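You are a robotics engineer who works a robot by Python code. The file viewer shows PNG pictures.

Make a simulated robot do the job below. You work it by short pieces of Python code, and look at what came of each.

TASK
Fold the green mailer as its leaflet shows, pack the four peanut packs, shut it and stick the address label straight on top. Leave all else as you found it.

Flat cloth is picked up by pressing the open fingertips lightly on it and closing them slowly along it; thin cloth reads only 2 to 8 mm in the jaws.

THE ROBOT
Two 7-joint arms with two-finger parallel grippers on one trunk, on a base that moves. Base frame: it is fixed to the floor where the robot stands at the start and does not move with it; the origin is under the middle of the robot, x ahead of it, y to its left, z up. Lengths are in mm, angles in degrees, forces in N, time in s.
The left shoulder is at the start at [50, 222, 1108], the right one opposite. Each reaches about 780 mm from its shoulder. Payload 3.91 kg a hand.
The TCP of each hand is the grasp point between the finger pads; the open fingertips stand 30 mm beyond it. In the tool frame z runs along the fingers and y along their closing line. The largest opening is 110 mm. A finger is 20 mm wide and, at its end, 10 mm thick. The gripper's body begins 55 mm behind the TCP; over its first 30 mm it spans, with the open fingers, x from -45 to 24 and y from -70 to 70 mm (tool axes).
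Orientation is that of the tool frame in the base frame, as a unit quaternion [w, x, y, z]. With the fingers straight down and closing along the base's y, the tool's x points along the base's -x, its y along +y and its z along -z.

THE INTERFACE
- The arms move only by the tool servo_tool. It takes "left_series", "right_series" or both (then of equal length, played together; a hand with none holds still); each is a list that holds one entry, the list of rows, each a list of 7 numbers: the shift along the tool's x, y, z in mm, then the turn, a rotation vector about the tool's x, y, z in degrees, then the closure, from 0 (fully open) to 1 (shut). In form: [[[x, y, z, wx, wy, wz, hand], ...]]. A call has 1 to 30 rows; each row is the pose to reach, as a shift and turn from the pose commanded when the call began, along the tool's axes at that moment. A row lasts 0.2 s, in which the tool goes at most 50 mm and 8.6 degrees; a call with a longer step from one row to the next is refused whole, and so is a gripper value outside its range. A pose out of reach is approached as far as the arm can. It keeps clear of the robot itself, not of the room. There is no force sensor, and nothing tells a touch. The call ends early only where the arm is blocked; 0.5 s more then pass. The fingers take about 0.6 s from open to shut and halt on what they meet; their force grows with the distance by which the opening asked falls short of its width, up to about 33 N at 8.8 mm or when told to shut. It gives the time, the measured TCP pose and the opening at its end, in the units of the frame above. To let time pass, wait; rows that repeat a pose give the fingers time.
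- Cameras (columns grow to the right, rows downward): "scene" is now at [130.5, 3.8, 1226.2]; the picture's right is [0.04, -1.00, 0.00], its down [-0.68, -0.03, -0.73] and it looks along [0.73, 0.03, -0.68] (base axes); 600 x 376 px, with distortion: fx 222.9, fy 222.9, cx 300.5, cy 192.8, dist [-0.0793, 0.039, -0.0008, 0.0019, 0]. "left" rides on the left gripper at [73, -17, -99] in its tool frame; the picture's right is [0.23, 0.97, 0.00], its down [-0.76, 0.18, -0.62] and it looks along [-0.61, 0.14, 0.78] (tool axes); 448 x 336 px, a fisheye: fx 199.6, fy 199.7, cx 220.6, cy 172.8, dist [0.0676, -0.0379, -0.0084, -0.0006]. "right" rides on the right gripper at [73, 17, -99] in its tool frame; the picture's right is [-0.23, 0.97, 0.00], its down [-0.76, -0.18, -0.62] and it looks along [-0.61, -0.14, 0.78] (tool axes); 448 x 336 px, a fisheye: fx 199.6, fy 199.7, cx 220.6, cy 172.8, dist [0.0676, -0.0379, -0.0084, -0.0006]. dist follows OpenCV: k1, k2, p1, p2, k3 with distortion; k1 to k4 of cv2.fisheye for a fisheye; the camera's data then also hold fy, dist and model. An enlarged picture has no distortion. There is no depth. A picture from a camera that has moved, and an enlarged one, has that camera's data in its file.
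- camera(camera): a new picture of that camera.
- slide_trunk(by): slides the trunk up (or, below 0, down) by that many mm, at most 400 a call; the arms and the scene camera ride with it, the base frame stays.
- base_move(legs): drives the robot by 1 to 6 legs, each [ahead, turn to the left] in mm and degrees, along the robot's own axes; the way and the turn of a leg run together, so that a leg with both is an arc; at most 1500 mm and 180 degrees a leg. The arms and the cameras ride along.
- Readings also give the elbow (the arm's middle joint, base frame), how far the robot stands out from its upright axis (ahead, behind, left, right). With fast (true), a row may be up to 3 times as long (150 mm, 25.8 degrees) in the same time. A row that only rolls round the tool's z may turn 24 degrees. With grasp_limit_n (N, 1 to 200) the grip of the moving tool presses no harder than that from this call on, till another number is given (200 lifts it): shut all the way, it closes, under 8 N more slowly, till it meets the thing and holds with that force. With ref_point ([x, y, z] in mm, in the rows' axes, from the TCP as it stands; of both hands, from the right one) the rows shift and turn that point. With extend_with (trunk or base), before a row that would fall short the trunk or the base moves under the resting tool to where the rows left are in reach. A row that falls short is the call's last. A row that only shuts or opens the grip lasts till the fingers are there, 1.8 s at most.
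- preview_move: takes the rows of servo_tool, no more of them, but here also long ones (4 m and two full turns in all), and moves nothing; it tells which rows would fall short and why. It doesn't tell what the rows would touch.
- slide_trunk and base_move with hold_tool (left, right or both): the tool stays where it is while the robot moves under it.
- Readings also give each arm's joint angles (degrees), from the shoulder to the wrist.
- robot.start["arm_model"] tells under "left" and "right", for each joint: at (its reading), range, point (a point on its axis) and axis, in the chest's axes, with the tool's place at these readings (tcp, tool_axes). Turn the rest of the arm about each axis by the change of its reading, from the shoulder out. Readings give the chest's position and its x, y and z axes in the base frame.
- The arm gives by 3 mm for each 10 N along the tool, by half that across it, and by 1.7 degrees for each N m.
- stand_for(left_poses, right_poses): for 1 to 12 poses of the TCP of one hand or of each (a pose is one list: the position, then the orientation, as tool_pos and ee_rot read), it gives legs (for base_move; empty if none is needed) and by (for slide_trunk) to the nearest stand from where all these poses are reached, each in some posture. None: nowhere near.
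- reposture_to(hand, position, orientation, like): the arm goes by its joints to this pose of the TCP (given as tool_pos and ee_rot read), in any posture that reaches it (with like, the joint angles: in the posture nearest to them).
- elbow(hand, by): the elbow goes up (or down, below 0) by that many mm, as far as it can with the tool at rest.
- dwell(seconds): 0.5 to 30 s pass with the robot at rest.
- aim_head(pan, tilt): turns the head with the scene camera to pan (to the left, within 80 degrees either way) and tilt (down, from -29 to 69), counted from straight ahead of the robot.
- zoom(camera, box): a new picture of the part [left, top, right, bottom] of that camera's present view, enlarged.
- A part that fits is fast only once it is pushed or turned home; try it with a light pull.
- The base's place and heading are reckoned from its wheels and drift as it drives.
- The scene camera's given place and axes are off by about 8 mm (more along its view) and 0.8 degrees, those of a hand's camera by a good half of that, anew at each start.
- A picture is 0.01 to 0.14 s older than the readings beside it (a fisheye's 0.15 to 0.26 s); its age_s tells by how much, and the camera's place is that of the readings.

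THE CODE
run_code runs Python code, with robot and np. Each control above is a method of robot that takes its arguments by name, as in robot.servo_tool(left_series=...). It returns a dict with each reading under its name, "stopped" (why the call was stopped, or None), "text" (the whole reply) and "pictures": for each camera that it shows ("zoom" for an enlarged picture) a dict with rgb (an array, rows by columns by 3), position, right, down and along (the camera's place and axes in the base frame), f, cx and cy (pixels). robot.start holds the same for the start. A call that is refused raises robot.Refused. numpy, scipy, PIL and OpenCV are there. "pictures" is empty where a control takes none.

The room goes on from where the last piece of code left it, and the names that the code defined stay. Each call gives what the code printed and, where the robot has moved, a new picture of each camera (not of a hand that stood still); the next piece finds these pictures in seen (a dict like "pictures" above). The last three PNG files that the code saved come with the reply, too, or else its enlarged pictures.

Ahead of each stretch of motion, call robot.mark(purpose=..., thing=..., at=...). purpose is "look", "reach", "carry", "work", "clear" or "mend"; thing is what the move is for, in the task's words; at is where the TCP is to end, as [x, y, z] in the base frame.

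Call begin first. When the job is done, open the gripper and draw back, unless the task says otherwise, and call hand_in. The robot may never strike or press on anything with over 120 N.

Request:
begin()

```text
The code runs in /workdir/runs/start0.
time_s: 0.0
left_tool_pos: [380.9, 133.1, 1075.4]
left_ee_rot: [0.0, -0.001, 1.0, 0.0]
left_grip_width: 110.2
left_joint angles: [113.4, 39.0, -87.4, 107.8, -67.1, 100.5, -108.6]
left_elbow: [272.6, 394.2, 1205.8]
right_tool_pos: [365.0, -171.6, 1122.6]
right_ee_rot: [0.0, 0.0, 1.0, 0.0]
right_grip_width: 109.8
right_joint angles: [107.3, 43.0, -70.1, 107.4, -66.5, 115.2, -108.0]
right_elbow: [269.7, -409.2, 1181.4]
trunk travel left (down, up): [-350.0, 132.0]
robot x, y, heading: [3.4, -0.3, -0.4]
stands out: [426.0, 293.0, 453.0, 479.0]
chest position: [0.1, 0.0, 1108.8]
chest axes: [[1.0, 0.0, 0.0], [0.0, 1.0, 0.0], [0.0, 0.0, 1.0]]
head pan, tilt: [2.4, 43.0]
at 0 s; pictures: scene, right, left
```

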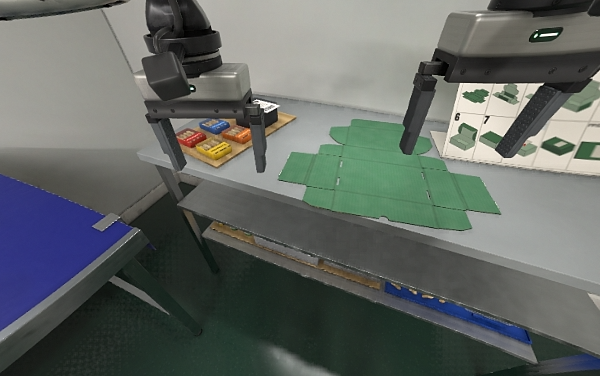

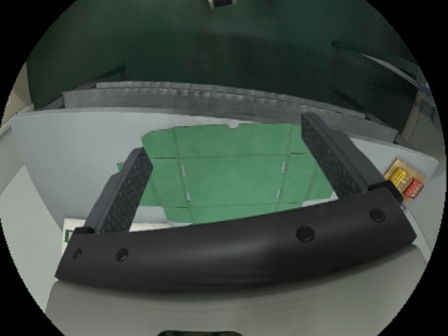

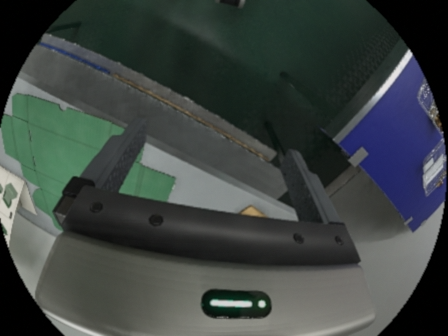

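```python
from PIL import Image
import cv2, json
print(robot.start.keys())
print(robot.start['arm_model'])
for k,v in robot.start['pictures'].items():
    print(k,{a:b for a,b in v.items() if a!='rgb'})
def save(p,n):
    Image.fromarray(p['rgb'] if isinstance(p,dict) else p).save(n)
z1=robot.zoom(camera='scene',box=[430,60,600,190])
z2=robot.zoom(camera='scene',box=[265,100,515,250])
z3=robot.zoom(camera='scene',box=[160,80,310,180])
for z in (z1,z2,z3):
    print({a:b for a,b in z['pictures']['zoom'].items() if a!='rgb'},z['pictures']['zoom']['rgb'].shape)
```

```text
dict_keys(['stopped', 'text', 'time_s', 'left_tool_pos', 'left_ee_rot', 'left_grip_width', 'left_joint angles', 'left_elbow', 'right_tool_pos', 'right_ee_rot', 'right_grip_width', 'right_joint angles', 'right_elbow', 'trunk travel left (down, up)', 'robot x, y, heading', 'stands out', 'chest position', 'chest axes', 'head pan, tilt', 'pictures', 'arm_model'])
{'left': {'at': [113.41, 39.02, -87.42, 107.76, -67.11, 100.53, -108.6], 'range': [[-66.0, 170.0], [-23.0, 147.0], [-147.0, 147.0], [2.0, 144.0], [-164.0, 164.0], [-115.0, 115.0], [-172.0, 172.0]], 'point': [[50.0, 157.8, 0.0], [50.0, 222.2, 0.0], [113.7, 278.4, 27.6], [273.4, 394.1, 97.7], [319.4, 315.5, 122.2], [381.1, 133.1, 158.1], [381.2, 133.1, 103.1]], 'axis': [[0.0, -1.0, 0.0], [-0.3974, 0.0, 0.9177], [-0.713, -0.6296, -0.3087], [0.4229, -0.0349, -0.9055], [-0.3152, 0.9312, -0.1831], [0.9472, 0.3207, 0.0004], [-0.0005, 0.0002, 1.0]], 'slides': [False, False, False, False, False, False, False], 'tcp': [381.2, 133.1, -31.9], 'tool_axes': [[-1.0, -0.0017, -0.0005], [-0.0017, 1.0, -0.0002], [0.0005, -0.0002, -1.0]]}, 'right': {'at': [107.26, 42.97, -70.15, 107.41, -66.49, 115.16, -107.96], 'range': [[-66.0, 170.0], [-23.0, 147.0], [-147.0, 147.0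], [2.0, 144.0], [-164.0, 164.0], [-115.0, 115.0], [-172.0, 172.0]], 'point': [[50.0, -157.8, 0.0], [50.0, -222.2, 0.0], [112.4, -283.1, 19.4], [268.2, -411.3, 74.9], [310.3, -340.9, 121.4], [364.9, -172.4, 204.8], [364.9, -172.3, 149.8]], 'axis': [[0.0, -1.0, 0.0], [0.2967, 0.0, -0.955], [0.6987, -0.6816, 0.2171], [-0.5001, -0.2485, 0.8296], [0.279, 0.8607, 0.426], [-0.9512, 0.3084, -0.0002], [0.0004, 0.0008, -1.0]], 'slides': [False, False, False, False, False, False, False], 'tcp': [365.0, -172.2, 14.8], 'tool_axes': [[-1.0, 0.0001, -0.0004], [0.0001, 1.0, 0.0008], [0.0004, 0.0008, -1.0]]}}
scene {'position': array([ 130.5,    3.8, 1226.2]), 'right': array([ 0.0423, -0.9991,  0.    ]), 'down': array([-0.6814, -0.0288, -0.7314]), 'along': array([ 0.7307,  0.0309, -0.682 ]), 'f': 222.9, 'cx': 300.5, 'cy': 192.8, 'fy': 222.9, 'dist': array([-0.0793,  0.039 , -0.0008,  0.0019,  0.    ]), 'model': 'radial', 'age_s': 0.043}
right {'position': array([ 290.9, -154.4, 1223.7]), 'right': array([2.275e-01, 9.738e-01, 8.000e-04]), 'down': array([ 0.7606, -0.1782,  0.6242]), 'along': array([ 0.608 , -0.1415, -0.7812]), 'f': 199.6, 'cx': 220.6, 'cy': 172.8, 'fy': 199.7, 'dist': array([ 0.0676, -0.0379, -0.0084, -0.0006]), 'model': 'fisheye', 'age_s': 0.188}
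left {'position': array([ 309.3,  116.3, 1174.8]), 'right': array([-2.291e-01,  9.735e-01, -2.000e-04]), 'down': array([0.7608, 0.1791, 0.6239]), 'along': array([ 0.6073,  0.1427, -0.7816]), 'f': 199.6, 'cx': 220.6, 'cy': 172.8, 'fy': 199.7, 'dist': array([ 0.0676, -0.0379, -0.0084, -0.0006]), 'model': 'fisheye', 'age_s': 0.225}
{'position': array([ 130.5,    3.8, 1226.2]), 'right': array([ 0.0423, -0.9991,  0.    ]), 'down': array([-0.6814, -0.0288, -0.7314]), 'along': array([ 0.7307,  0.0309, -0.682 ]), 'f': 622.5, 'cx': -299.7, 'cy': 383.4, 'age_s': 0.043} (377, 600, 3)
{'position': array([ 130.5,    3.8, 1226.2]), 'right': array([ 0.0423, -0.9991,  0.    ]), 'down': array([-0.6814, -0.0288, -0.7314]), 'along': array([ 0.7307,  0.0309, -0.682 ]), 'f': 517.6, 'cx': 83.8, 'cy': 230.4, 'age_s': 0.043} (377, 600, 3)
{'position': array([ 130.5,    3.8, 1226.2]), 'right': array([ 0.0423, -0.9991,  0.    ]), 'down': array([-0.6814, -0.0288, -0.7314]), 'along': array([ 0.7307,  0.0309, -0.682 ]), 'f': 803.8, 'cx': 546.6, 'cy': 422.5, 'age_s': 0.043} (377, 600, 3)
at 0 s; pictures: 002_zoom.png, 003_zoom.png, 004_zoom.png
```

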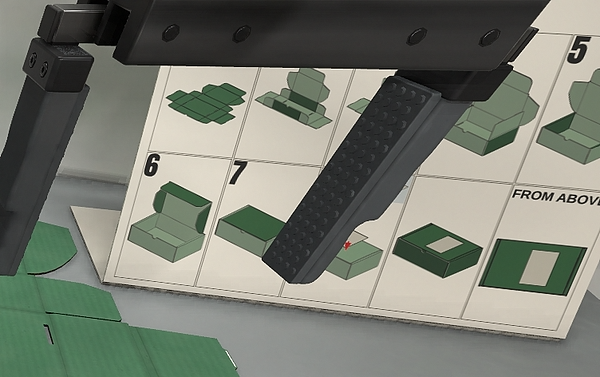

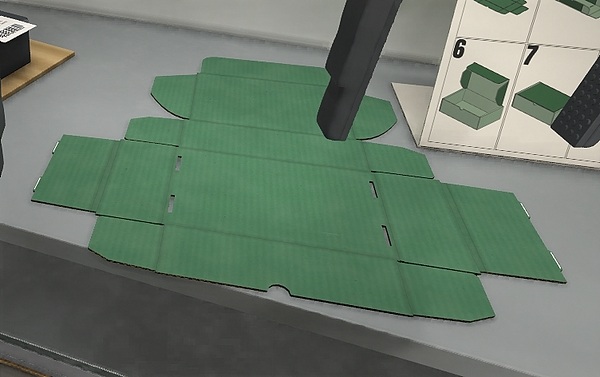

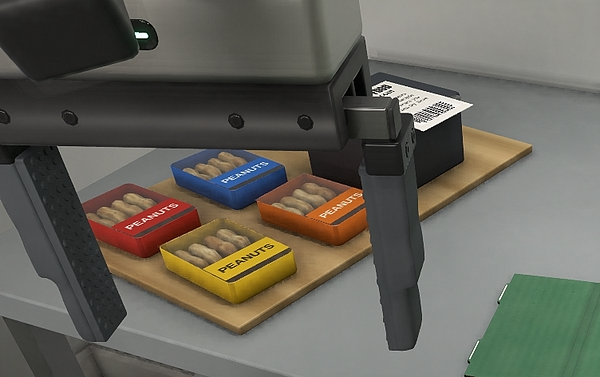

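```python
import os
print(os.getcwd(), os.listdir('.'))
z4=robot.zoom(camera='right',box=[110,90,350,250])
z5=robot.zoom(camera='left',box=[0,70,200,260])
z6=robot.zoom(camera='scene',box=[235,90,295,130])
for z in (z4,z5,z6):
    print({a:b for a,b in z['pictures']['zoom'].items() if a!='rgb'},z['pictures']['zoom']['rgb'].shape)
```

```text
/workdir/runs/start0 ['now.json', '.link', '.new', '.mark', '.shown', 'printed.txt', 'pics']
{'position': array([ 290.9, -154.4, 1223.7]), 'right': array([2.275e-01, 9.738e-01, 8.000e-04]), 'down': array([ 0.7606, -0.1782,  0.6242]), 'along': array([ 0.608 , -0.1415, -0.7812]), 'f': 313.3, 'cx': 201.4, 'cy': 229.8, 'age_s': 0.188} (448, 448, 3)
{'position': array([ 309.3,  116.3, 1174.8]), 'right': array([-2.291e-01,  9.735e-01, -2.000e-04]), 'down': array([0.7608, 0.1791, 0.6239]), 'along': array([ 0.6073,  0.1427, -0.7816]), 'f': 104.4, 'cx': 223.8, 'cy': 223.8, 'age_s': 0.225} (448, 448, 3)
{'position': array([ 130.5,    3.8, 1226.2]), 'right': array([ 0.0423, -0.9991,  0.    ]), 'down': array([-0.6814, -0.0288, -0.7314]), 'along': array([ 0.7307,  0.0309, -0.682 ]), 'f': 2003.7, 'cx': 626.5, 'cy': 944.1, 'age_s': 0.043} (377, 600, 3)
at 0 s; pictures: 005_zoom.png, 006_zoom.png, 007_zoom.png
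```

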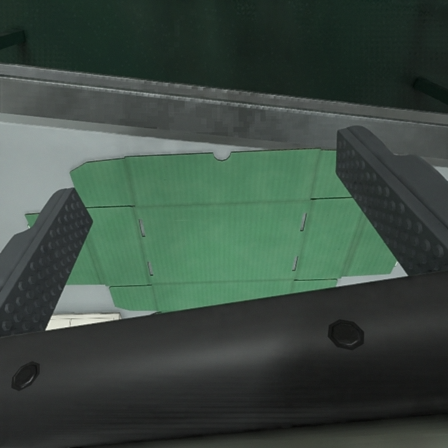

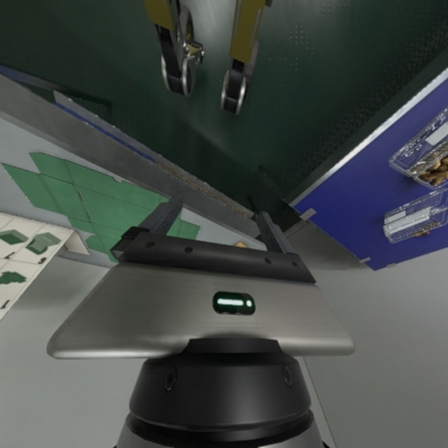

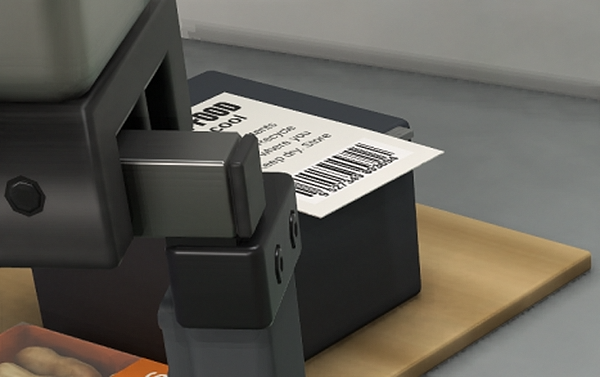

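```python
from scipy.spatial.transform import Rotation as Rot
from scipy.optimize import least_squares
np.set_printoptions(precision=1,suppress=True,linewidth=150)
def ray(p,uv):
    uv=np.array(uv,float).reshape(-1,2)
    K=np.array([[p['f'],0,p['cx']],[0,p.get('fy',p['f']),p['cy']],[0,0,1.]])
    m=p.get('model')
    if m=='fisheye':
        xd=(uv[:,0]-K[0,2])/K[0,0]; yd=(uv[:,1]-K[1,2])/K[1,1]
        td=np.hypot(xd,yd); th=td.copy(); k=p['dist']
        for i in range(30):
            th=td/(1+k[0]*th**2+k[1]*th**4+k[2]*th**6+k[3]*th**8)
        s=np.sin(th)/np.maximum(td,1e-9)
        c=np.c_[xd*s,yd*s,np.cos(th)]
    elif m=='radial':
        n=cv2.undistortPointsIter(uv.reshape(-1,1,2),K,np.array(p['dist']),None,None,(3,100,1e-9)).reshape(-1,2)
        c=np.c_[n,np.ones(len(n))]
    else:
        c=np.c_[(uv[:,0]-K[0,2])/K[0,0],(uv[:,1]-K[1,2])/K[1,1],np.ones(len(uv))]
    d=c@np.array([p['right'],p['down'],p['along']])
    d/=np.linalg.norm(d,axis=1)[:,None]
    return d
def proj(p,X):
    X=np.array(X,float).reshape(-1,3)
    c=(X-p['position'])@np.array([p['right'],p['down'],p['along']]).T
    m=p.get('model'); fy=p.get('fy',p['f'])
    if m=='fisheye':
        r=np.hypot(c[:,0],c[:,1]); th=np.arctan2(r,c[:,2]); k=p['dist']
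        td=th*(1+k[0]*th**2+k[1]*th**4+k[2]*th**6+k[3]*th**8)
        x=c[:,0]*td/r; y=c[:,1]*td/r
    else:
        x=c[:,0]/c[:,2]; y=c[:,1]/c[:,2]
        if m=='radial':
            k1,k2,p1,p2,k3=p['dist']; r2=x*x+y*y; g=1+k1*r2+k2*r2*r2+k3*r2**3
            x,y=x*g+2*p1*x*y+p2*(r2+2*x*x), y*g+p1*(r2+2*y*y)+2*p2*x*y
    return np.c_[x*p['f']+p['cx'],y*fy+p['cy']]
def onz(p,uv,z):
    d=ray(p,uv); t=(z-p['position'][2])/d[:,2]
    return p['position']+d*t[:,None]
def tri(obs):
    A=np.zeros((3,3));b=np.zeros(3);L=[]
    for p,uv in obs:
        d=ray(p,uv)[0];M=np.eye(3)-np.outer(d,d);A+=M;b+=M@p['position'];L.append((M,p['position']))
    X=np.linalg.solve(A,b)
    return X,np.array([np.linalg.norm(M@(X-o)) for M,o in L])
Z=lambda z:z['pictures']['zoom']
S2=Z(z2);R4=Z(z4)
pairs=[((278,285),(222,160)),((372,188),(142,228)),((387,236),(150,268)),((178,162),(295,262)),((172,204),(304,222))]
for a,b in [((278,285),(222,160)),((374,188),(150,268)),((387,236),(142,228)),((178,162),(295,262)),((172,204),(304,222)),((495,316),(70,170)),((414,316),(127,157))]:
    print(tri([(S2,a),(R4,b)]))
def ortho(p,z,x0,x1,y0,y1,s=1.5):
    xs=np.arange(x1,x0,-1/s); ys=np.arange(y1,y0,-1/s)
    X,Y=np.meshgrid(xs,ys,indexing='ij')
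    uv=proj(p,np.c_[X.ravel(),Y.ravel(),np.full(X.size,z)]).astype(np.float32)
    return cv2.remap(p['rgb'],uv[:,0].reshape(X.shape),uv[:,1].reshape(X.shape),cv2.INTER_CUBIC)
```

```text
(array([ 478.5, -172.2,  837.9]), array([3., 3.]))
(array([ 672.3, -344.1,  813.8]), array([4.1, 4.1]))
(array([ 580.6, -326. ,  814. ]), array([3.3, 3.3]))
(array([679. , -89.6, 846.3]), array([7.1, 7.1]))
(array([594.4, -74. , 848.4]), array([8.2, 8.2]))
(array([ 454.6, -381. ,  825.5]), array([2., 2.]))
(array([ 449.7, -296.3,  830.4]), array([1.8, 1.8]))
at 0 s; pictures: none, as the robot has not moved
```

```python
P0=robot.start['pictures']
o1=ortho(S2,830,380,980,-550,150,1.2); save(o1,'o1.png')
o2=ortho(R4,830,380,980,-550,150,1.2); save(o2,'o2.png')
o3=ortho(P0['scene'],830,0,1300,-900,900,0.55); save(o3,'o3.png')
```

```text
at 0 s; pictures: o1.png, o2.png, o3.png
```

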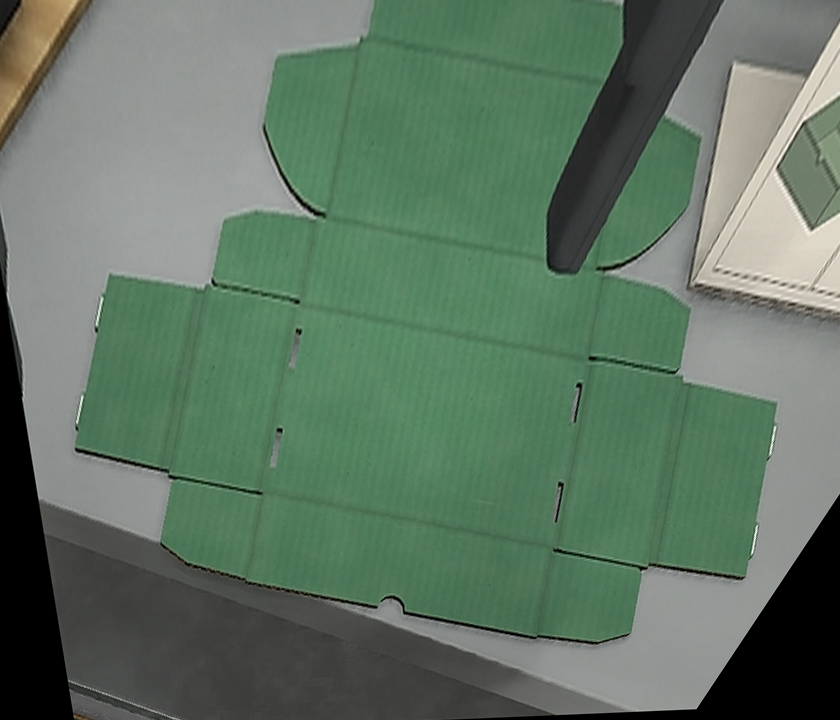

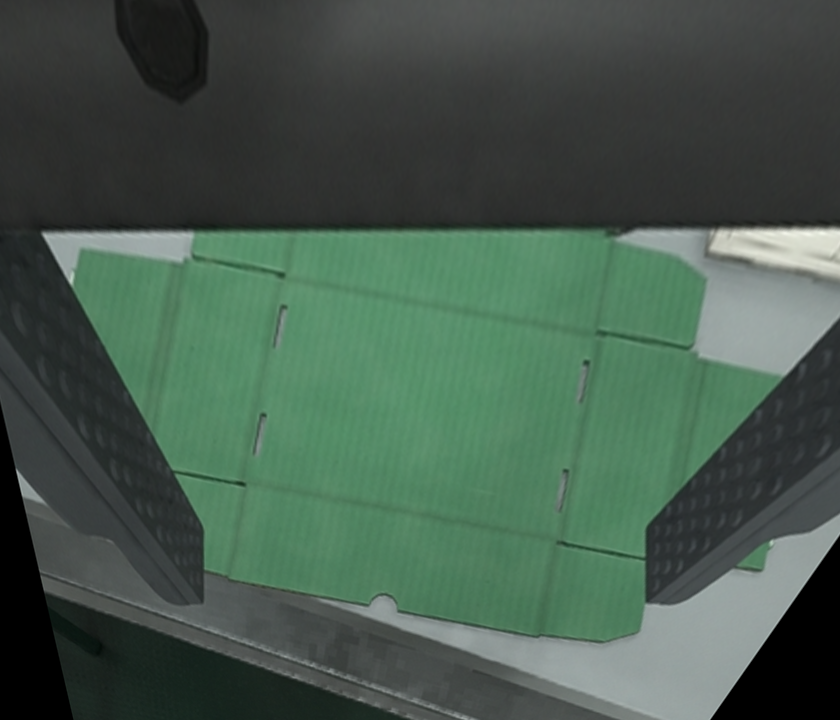

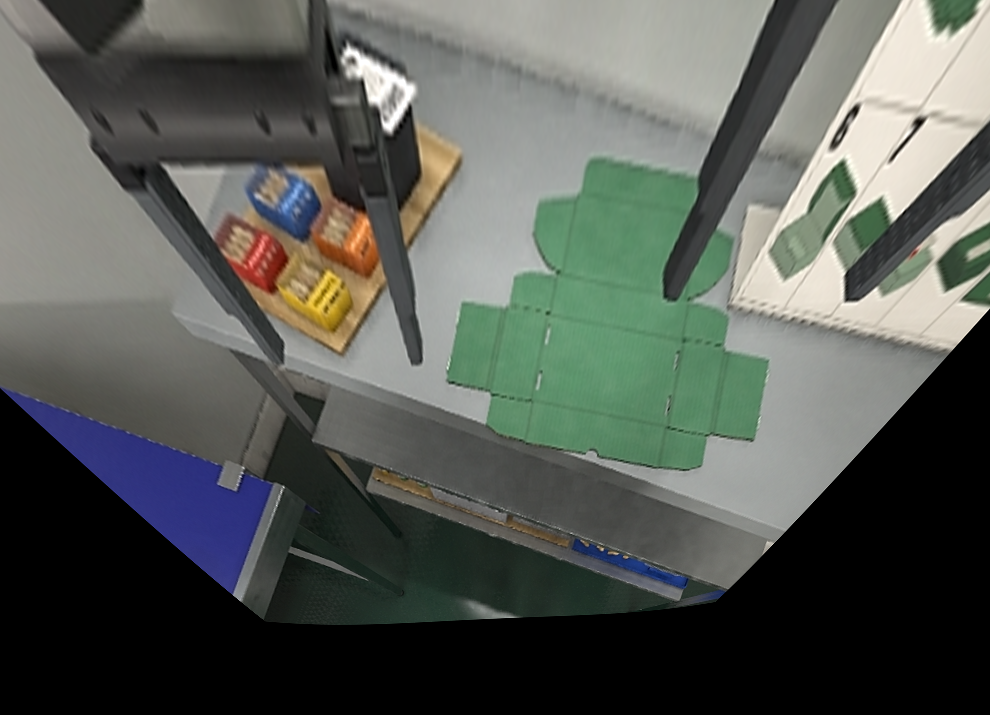

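```python
za=robot.zoom(camera='scene',box=[270,140,350,215])
zb=robot.zoom(camera='scene',box=[420,160,510,240])
zc=robot.zoom(camera='scene',box=[315,110,405,165])
```

```text
at 0 s; pictures: 008_zoom.png, 009_zoom.png, 010_zoom.png
```

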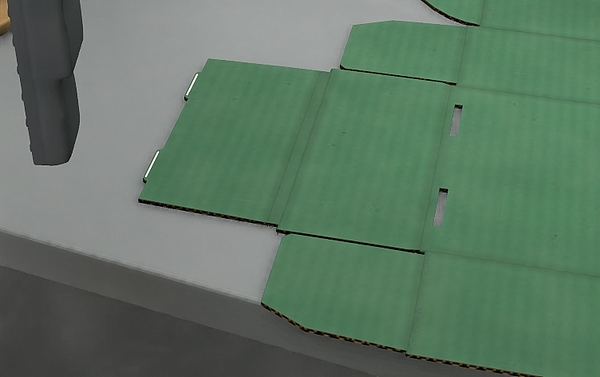

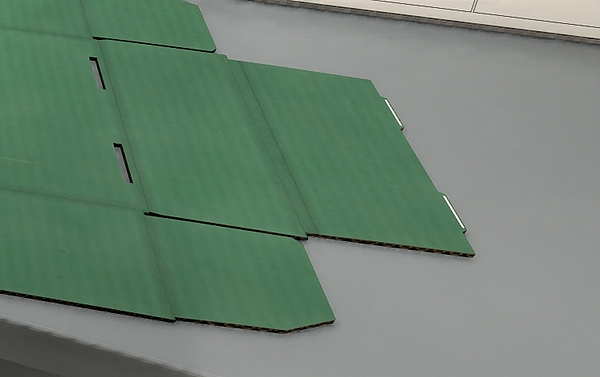

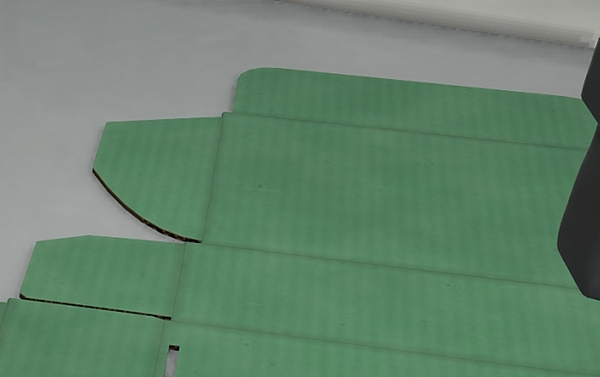

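```python
L5=Z(z5)
print(onz(L5,[(178,95),(232,112),(170,60),(240,80)],30))
print(onz(P0['scene'],[(137,151),(300,199),(450,243),(599,285)],830))
zz=robot.zoom(camera='left',box=[150,0,320,60]); 
zy=robot.zoom(camera='right',box=[140,0,310,60]); 
o=ortho(L5,0,-400,1000,-700,700,0.5); save(o,'o1.png')
big=lambda p,s=2: cv2.resize(p['rgb'] if isinstance(p,dict) else p,None,fx=s,fy=s,interpolation=cv2.INTER_CUBIC)
save(big(P0['scene']),'o2.png')
save(np.hstack([Z(zz)['rgb'],Z(zy)['rgb']]),'o3.png')
```

```text
[[ 139.  -256.6   30. ]
 [ 131.3  137.9   30. ]
 [   4.8 -299.9   30. ]
 [ -22.9  149.1   30. ]]
[[ 740.   589.7  830. ]
 [ 531.9   22.   830. ]
 [ 410.3 -305.3  830. ]
 [ 333.  -525.3  830. ]]
at 0 s; pictures: o1.png, o2.png, o3.png
```

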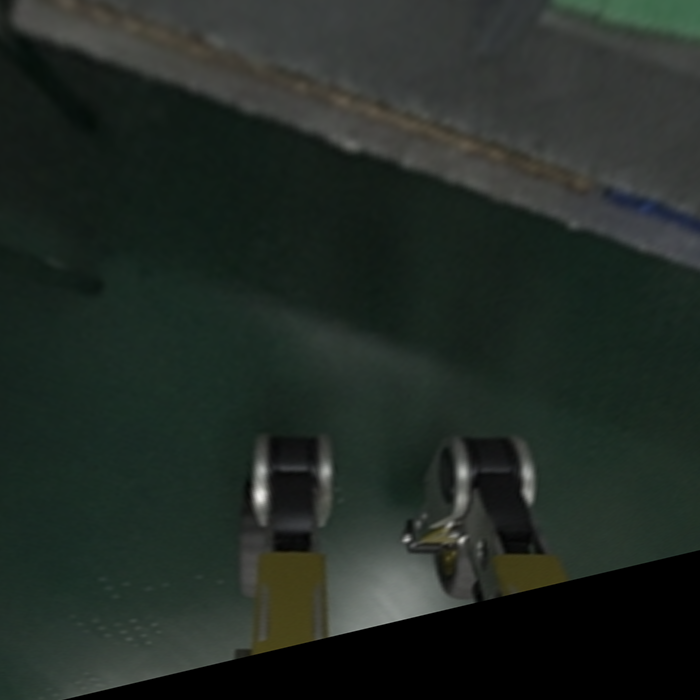

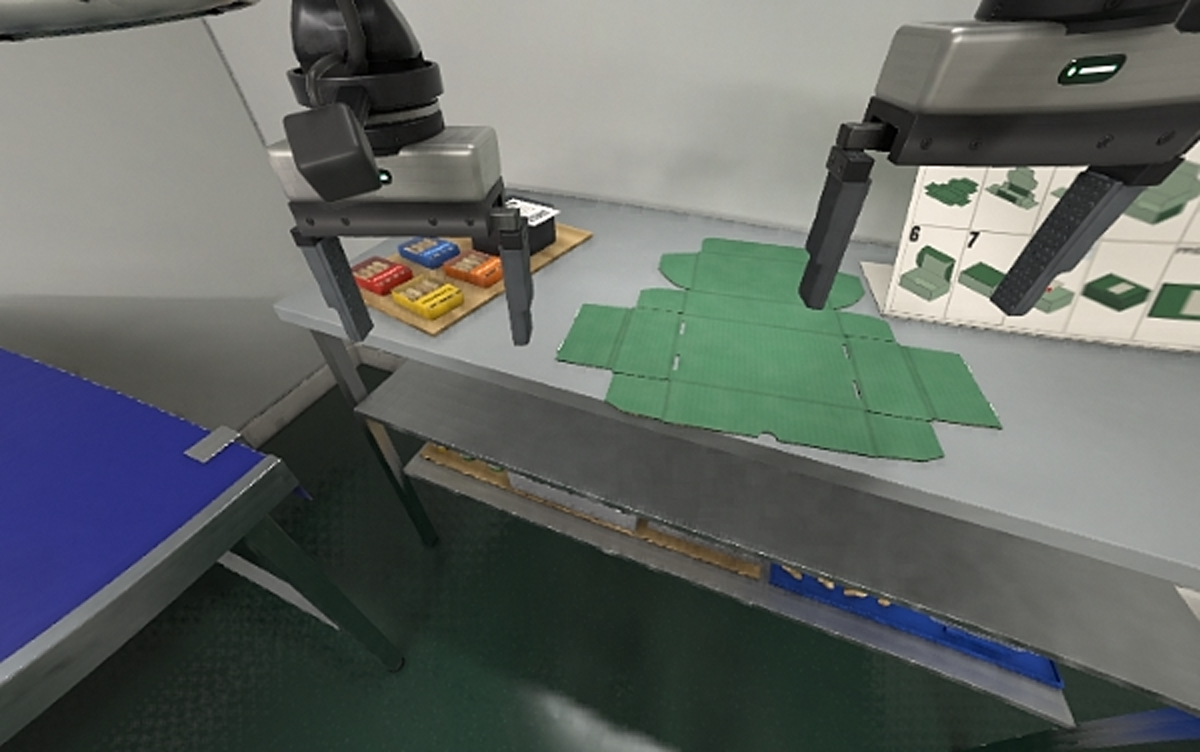

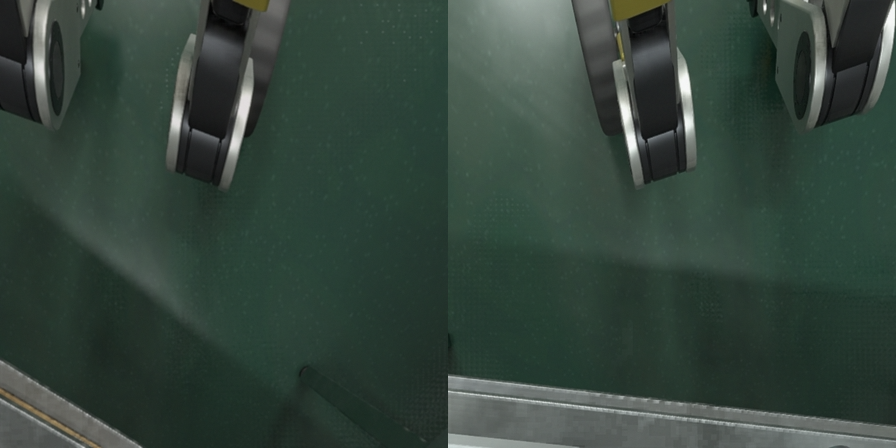

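```python
A=Z(zz);B=Z(zy)
print('left knee',tri([(A,(200,180)),(B,(385,120))]))
print('right knee',tri([(A,(25,118)),(B,(214,180))]))
# shelf corners, scene & left
for z in (700,650,600,550,500,450,400,350,300):
    a=onz(P0['scene'],[(178,206),(400,292),(590,372)],z); b=onz(P0['scene'],[(203,236),(380,304),(535,362)],z)
    n=np.array([np.cos(np.radians(-20)),np.sin(np.radians(-20)),0])
    print(z,a@n,b@n)
print(onz(P0['scene'],[(216,273),(198,333)],0), onz(P0['scene'],[(216,273)],0)@n)
print(onz(P0['scene'],[(140,228),(0,175),(0,350)],760))
o=ortho(P0['scene'],830,380,1200,-600,600,0.8); save(o,'o1.png')
```

```text
left knee (array([189.9, 120.8, 433.7]), array([5.9, 5.9]))
right knee (array([ 187.5, -122.6,  414. ]), array([3.7, 3.7]))
700 [427.5 412.5 398. ] [364.  366.7 372.3]
650 [456.5 440.2 424.3] [387.1 390.  396.2]
600 [485.6 467.9 450.6] [410.1 413.3 420. ]
550 [514.7 495.5 476.9] [433.2 436.6 443.9]
500 [543.8 523.2 503.2] [456.2 460.  467.7]
450 [572.9 550.9 529.5] [479.3 483.3 491.6]
400 [602.  578.6 555.8] [502.4 506.6 515.4]
350 [631.1 606.2 582.1] [525.4 529.9 539.3]
300 [660.2 633.9 608.4] [548.5 553.2 563.1]
[[728.1 529.7   0. ]
 [409.9 522.5   0. ]] [503.]
[[ 471.7  453.5  760. ]
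 [ 673.7 1053.9  760. ]
 [ 208.4  529.1  760. ]]
at 0 s; pictures: o1.png
```

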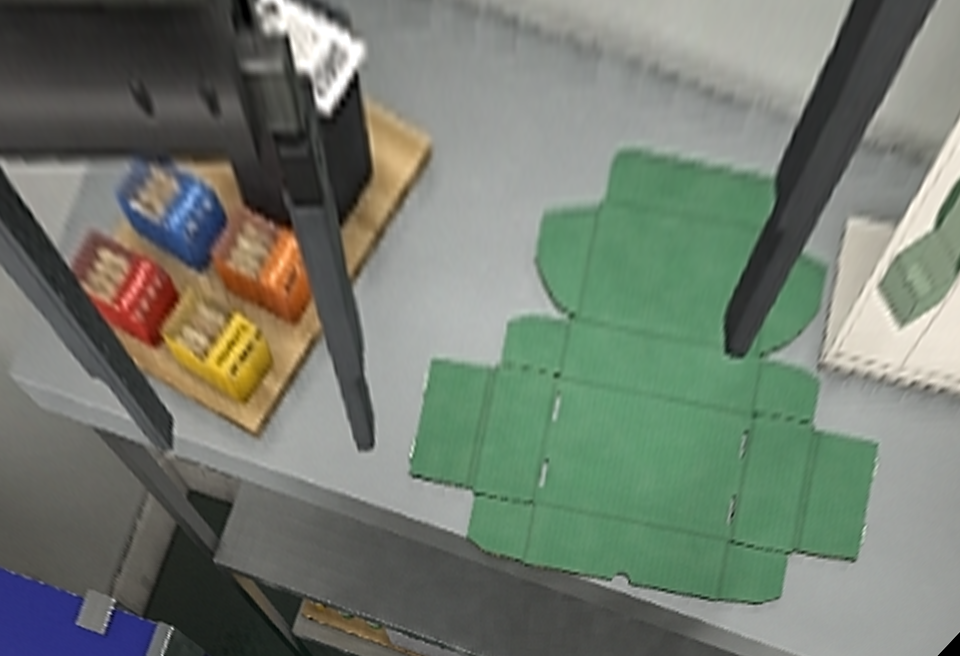

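```python
robot.mark(purpose='reach',thing='green mailer',at=[500,-180,1100])
r=robot.base_move(legs=[[0,-35],[203,0],[0,24.9]])
print(r['text'])
```

```text
time_s: 4.8
left_tool_pos: [562.4, -55.3, 1075.7]
left_ee_rot: [0.0, 0.092, 0.996, 0.001]
left_grip_width: 110.2
left_joint angles: [113.4, 39.1, -87.4, 107.8, -67.1, 100.6, -108.6]
left_elbow: [505.2, 218.1, 1203.0]
right_tool_pos: [490.0, -351.8, 1122.9]
right_ee_rot: [0.0, 0.092, 0.996, 0.0]
right_grip_width: 109.8
right_joint angles: [107.2, 43.0, -70.1, 107.4, -66.5, 115.2, -107.9]
right_elbow: [348.9, -570.1, 1184.5]
trunk travel left (down, up): [-350.0, 132.0]
robot x, y, heading: [164.0, -111.5, -10.9]
stands out: [426.0, 293.0, 453.0, 479.0]
chest position: [163.1, -114.6, 1109.1]
chest axes: [[0.9829, -0.1844, 0.0], [0.1844, 0.9829, -0.0002], [0.0, 0.0002, 1.0]]
head pan, tilt: [2.4, 43.0]
at 5 s; pictures: scene, right, left
```

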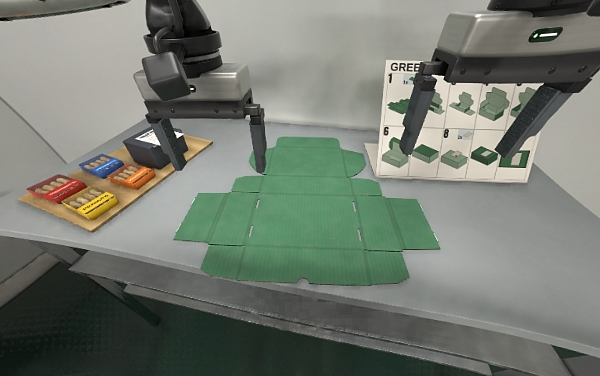

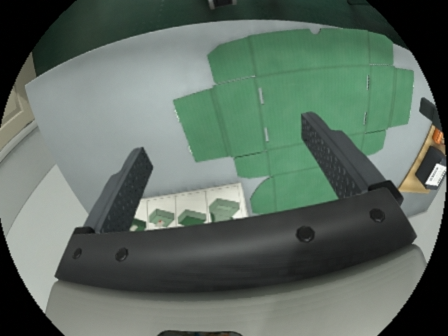

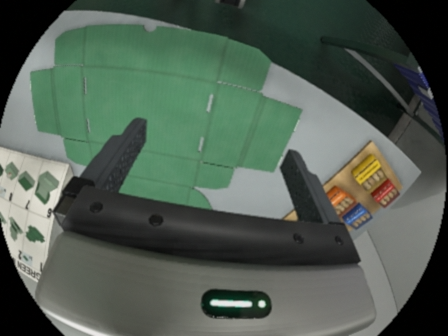

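```python
R1=r; P1=dict(seen)
def zm(cam,box): return Z(robot.zoom(camera=cam,box=box))
a=zm('scene',[375,55,465,130]); b=zm('scene',[455,60,555,135]); c=zm('scene',[375,120,465,185]); d=zm('scene',[450,120,545,190])
save(big(np.vstack([np.hstack([a['rgb'],b['rgb']]),np.hstack([c['rgb'],d['rgb']])]),1.3),'o1.png')
e=zm('left',[0,140,80,270]); save(big(e['rgb'][::-1,::-1],2),'o2.png')
```

```text
at 5 s; pictures: o1.png, o2.png
```

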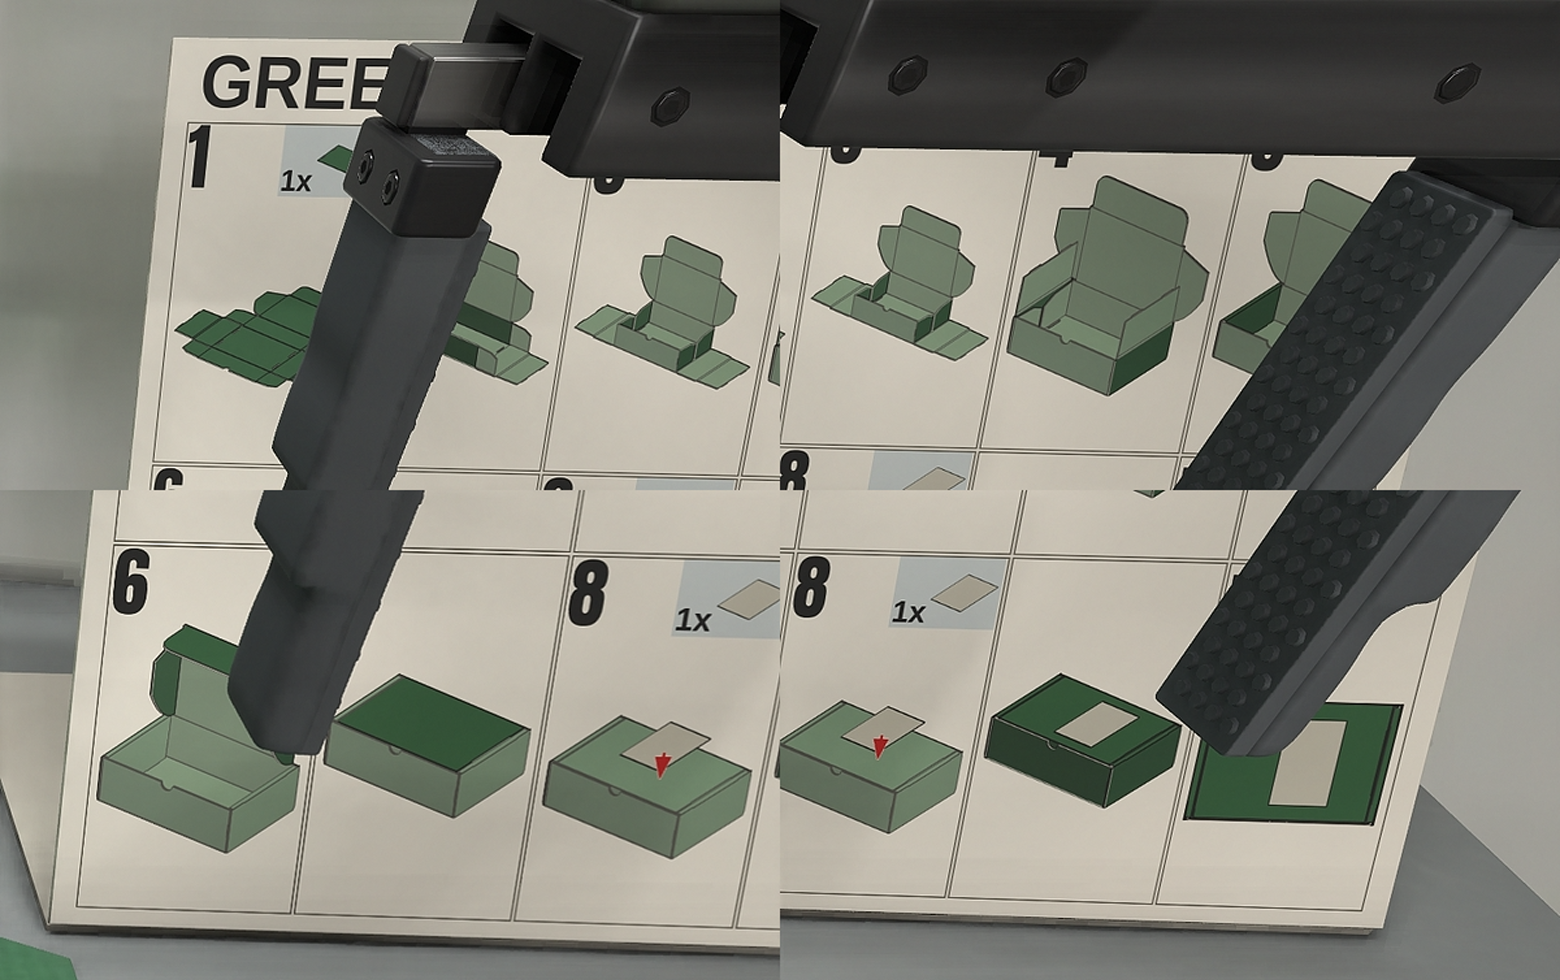

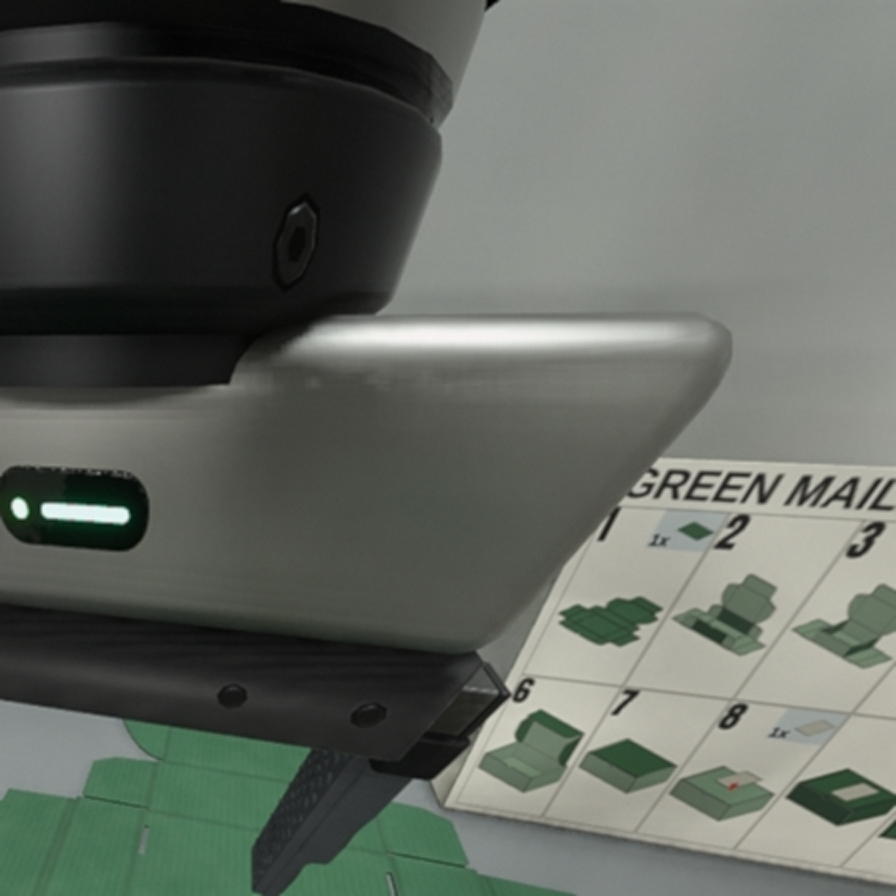

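```python
def frame(o,deg):
    c,s=np.cos(np.radians(deg)),np.sin(np.radians(deg))
    return np.array(o,float),np.array([[c,-s,0],[s,c,0],[0,0,1.]])
def orthoF(p,F,z,u0,u1,v0,v1,s=2,grid=50):
    us=u1-np.arange(int((u1-u0)*s))/s; vs=v1-np.arange(int((v1-v0)*s))/s
    U,V=np.meshgrid(us,vs,indexing='ij')
    X=np.c_[U.ravel(),V.ravel(),np.full(U.size,z)]@F[1].T+F[0]
    uv=proj(p,X).astype(np.float32)
    im=cv2.remap(p['rgb'],uv[:,0].reshape(U.shape),uv[:,1].reshape(U.shape),cv2.INTER_CUBIC)
    if grid:
        for u in range(int(np.ceil(u0/grid)*grid),int(u1)+1,grid):
            for v in range(int(np.ceil(v0/grid)*grid),int(v1)+1,grid):
                cv2.drawMarker(im,(int(round((v1-v)*s)),int(round((u1-u)*s))),(255,0,0),cv2.MARKER_CROSS,5,1)
            cv2.putText(im,str(u),(2,int((u1-u)*s)+4),0,0.4,(255,255,0),1)
        for v in range(int(np.ceil(v0/grid)*grid),int(v1)+1,grid):
            cv2.putText(im,str(v),(int((v1-v)*s)-12,12),0,0.4,(255,255,0),1)
    return im
F=frame([622,-203,0],-10.5)
Sa=zm('scene',[165,125,450,295]); La=zm('left',[25,15,310,215]); Ra=zm('right',[165,15,420,215])
Lb=zm('left',[60,15,240,195]); Rb=zm('right',[225,15,405,195])
save(orthoF(Sa,F,830,-180,430,-320,320,1.8),'o1.png')
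save(orthoF(La,F,830,-180,300,-320,320,1.8),'o2.png')
save(orthoF(Ra,F,830,-180,300,-320,320,1.8),'o3.png')
```

```text
at 5 s; pictures: o1.png, o2.png, o3.png
```

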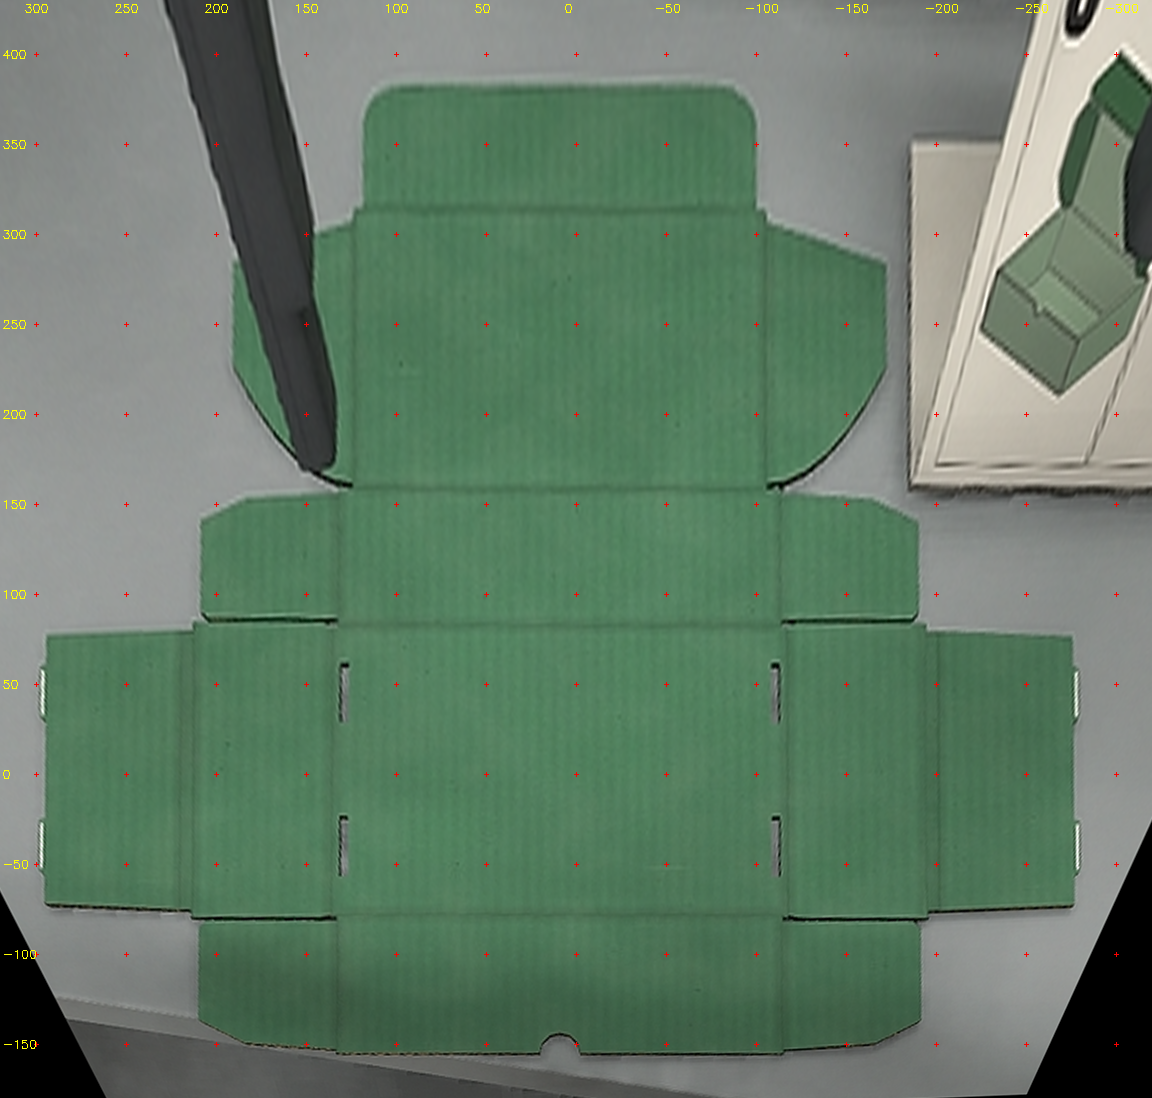

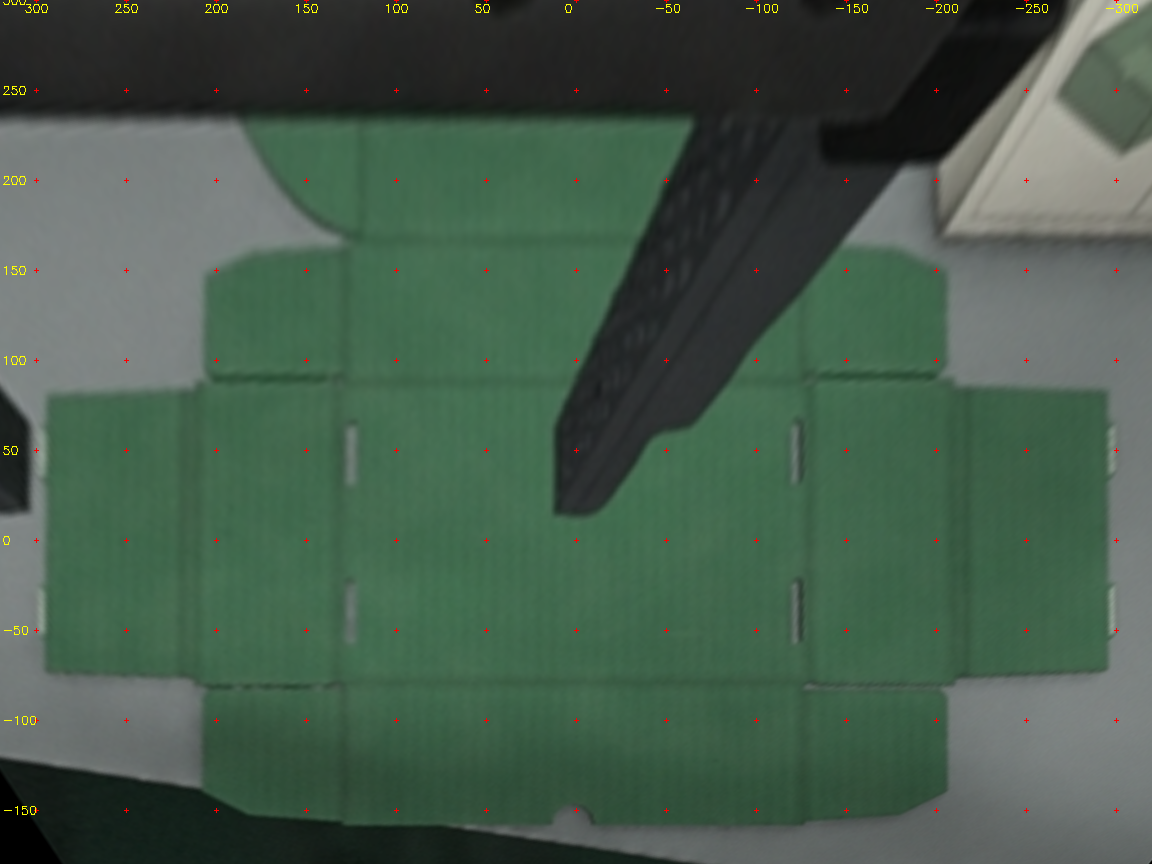

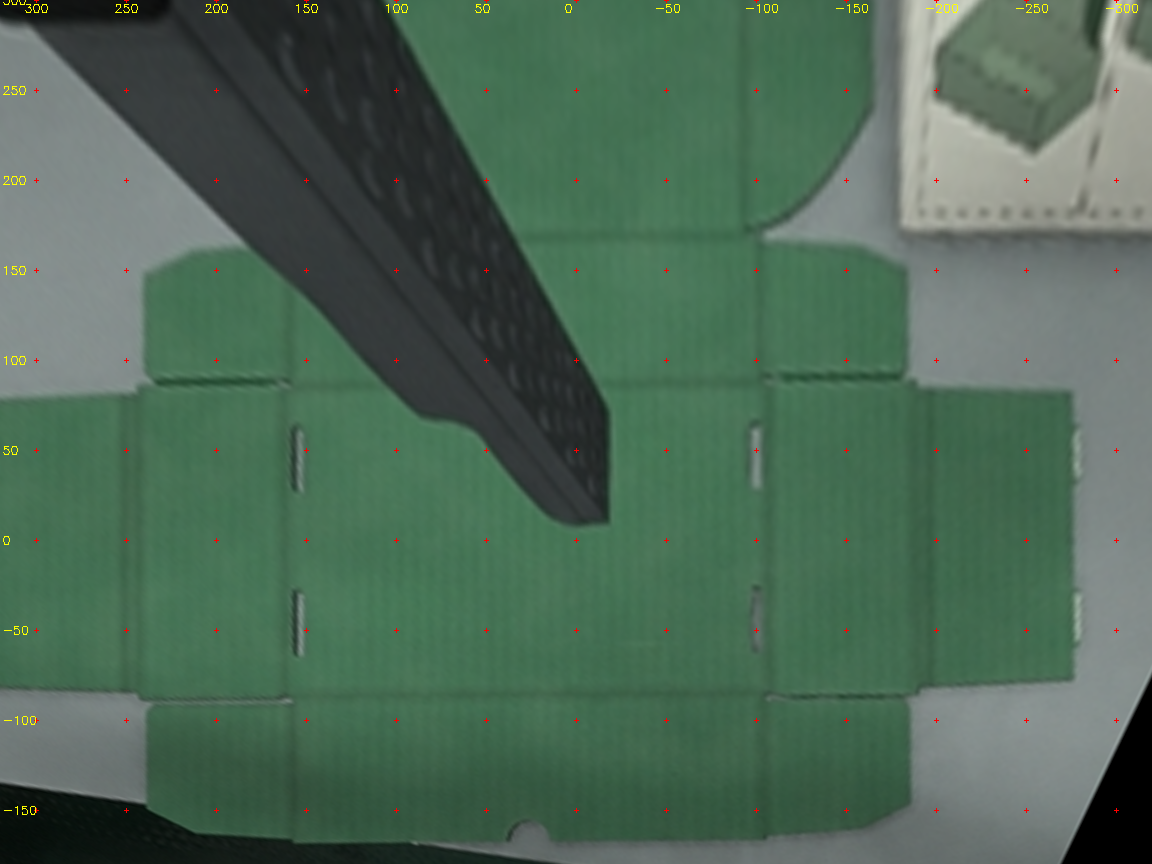

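```python
save(orthoF(S2,F,830,-180,430,-320,320,1.8),'o1.png')
save(orthoF(R4,F,830,-180,300,-320,320,1.8),'o2.png')
def pose(r,h):
    q=r[h+'_ee_rot']; return np.array(r[h+'_tool_pos'],float),Rot.from_quat([q[1],q[2],q[3],q[0]]).as_matrix()
def tips(r,h):
    p,R=pose(r,h); w=r[h+'_grip_width']/2
    return np.array([p+R@np.array([x,s*(w+t),30]) for s in (1,-1) for x,t in ((10,0),(-10,0),(-10,10),(10,10))])
def draw(p,X,s=1,col=(255,0,0),im=None):
    im=big(p,s).copy() if im is None else im
    for u in proj(p,X):
        if np.all(np.abs(u)<1e5): cv2.drawMarker(im,(int(round((u[0]+.5)*s-.5)),int(round((u[1]+.5)*s-.5))),col,cv2.MARKER_CROSS,7,1)
    return im
def zat(cam,X,half):
    p=robot.camera(camera=cam)['pictures'][cam]; u=proj(p,X)[0]
    H,W=p['rgb'].shape[:2]
    return zm(cam,[int(max(0,u[0]-half)),int(max(0,u[1]-half)),int(min(W,u[0]+half)),int(min(H,u[1]+half))])
ims=[];TZ={}
for cam,h in (('left','left'),('right','right'),('scene','left'),('scene','right')):
    T=tips(R1,h); row=[]
    for k in (0,1):
        p=zat(cam,T[4*k:4*k+4].mean(0),25); TZ[cam,h,k]=p
        im=draw(p,T[4*k:4*k+4]); c=np.zeros((448,448,3),np.uint8)
        if cam=='scene': c[:377]=im[:,76:524]
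        else: c=im
        row.append(c)
    ims.append(np.vstack(row))
save(np.hstack(ims),'o3.png')
```

```text
at 5 s; pictures: o1.png, o2.png, o3.png
```

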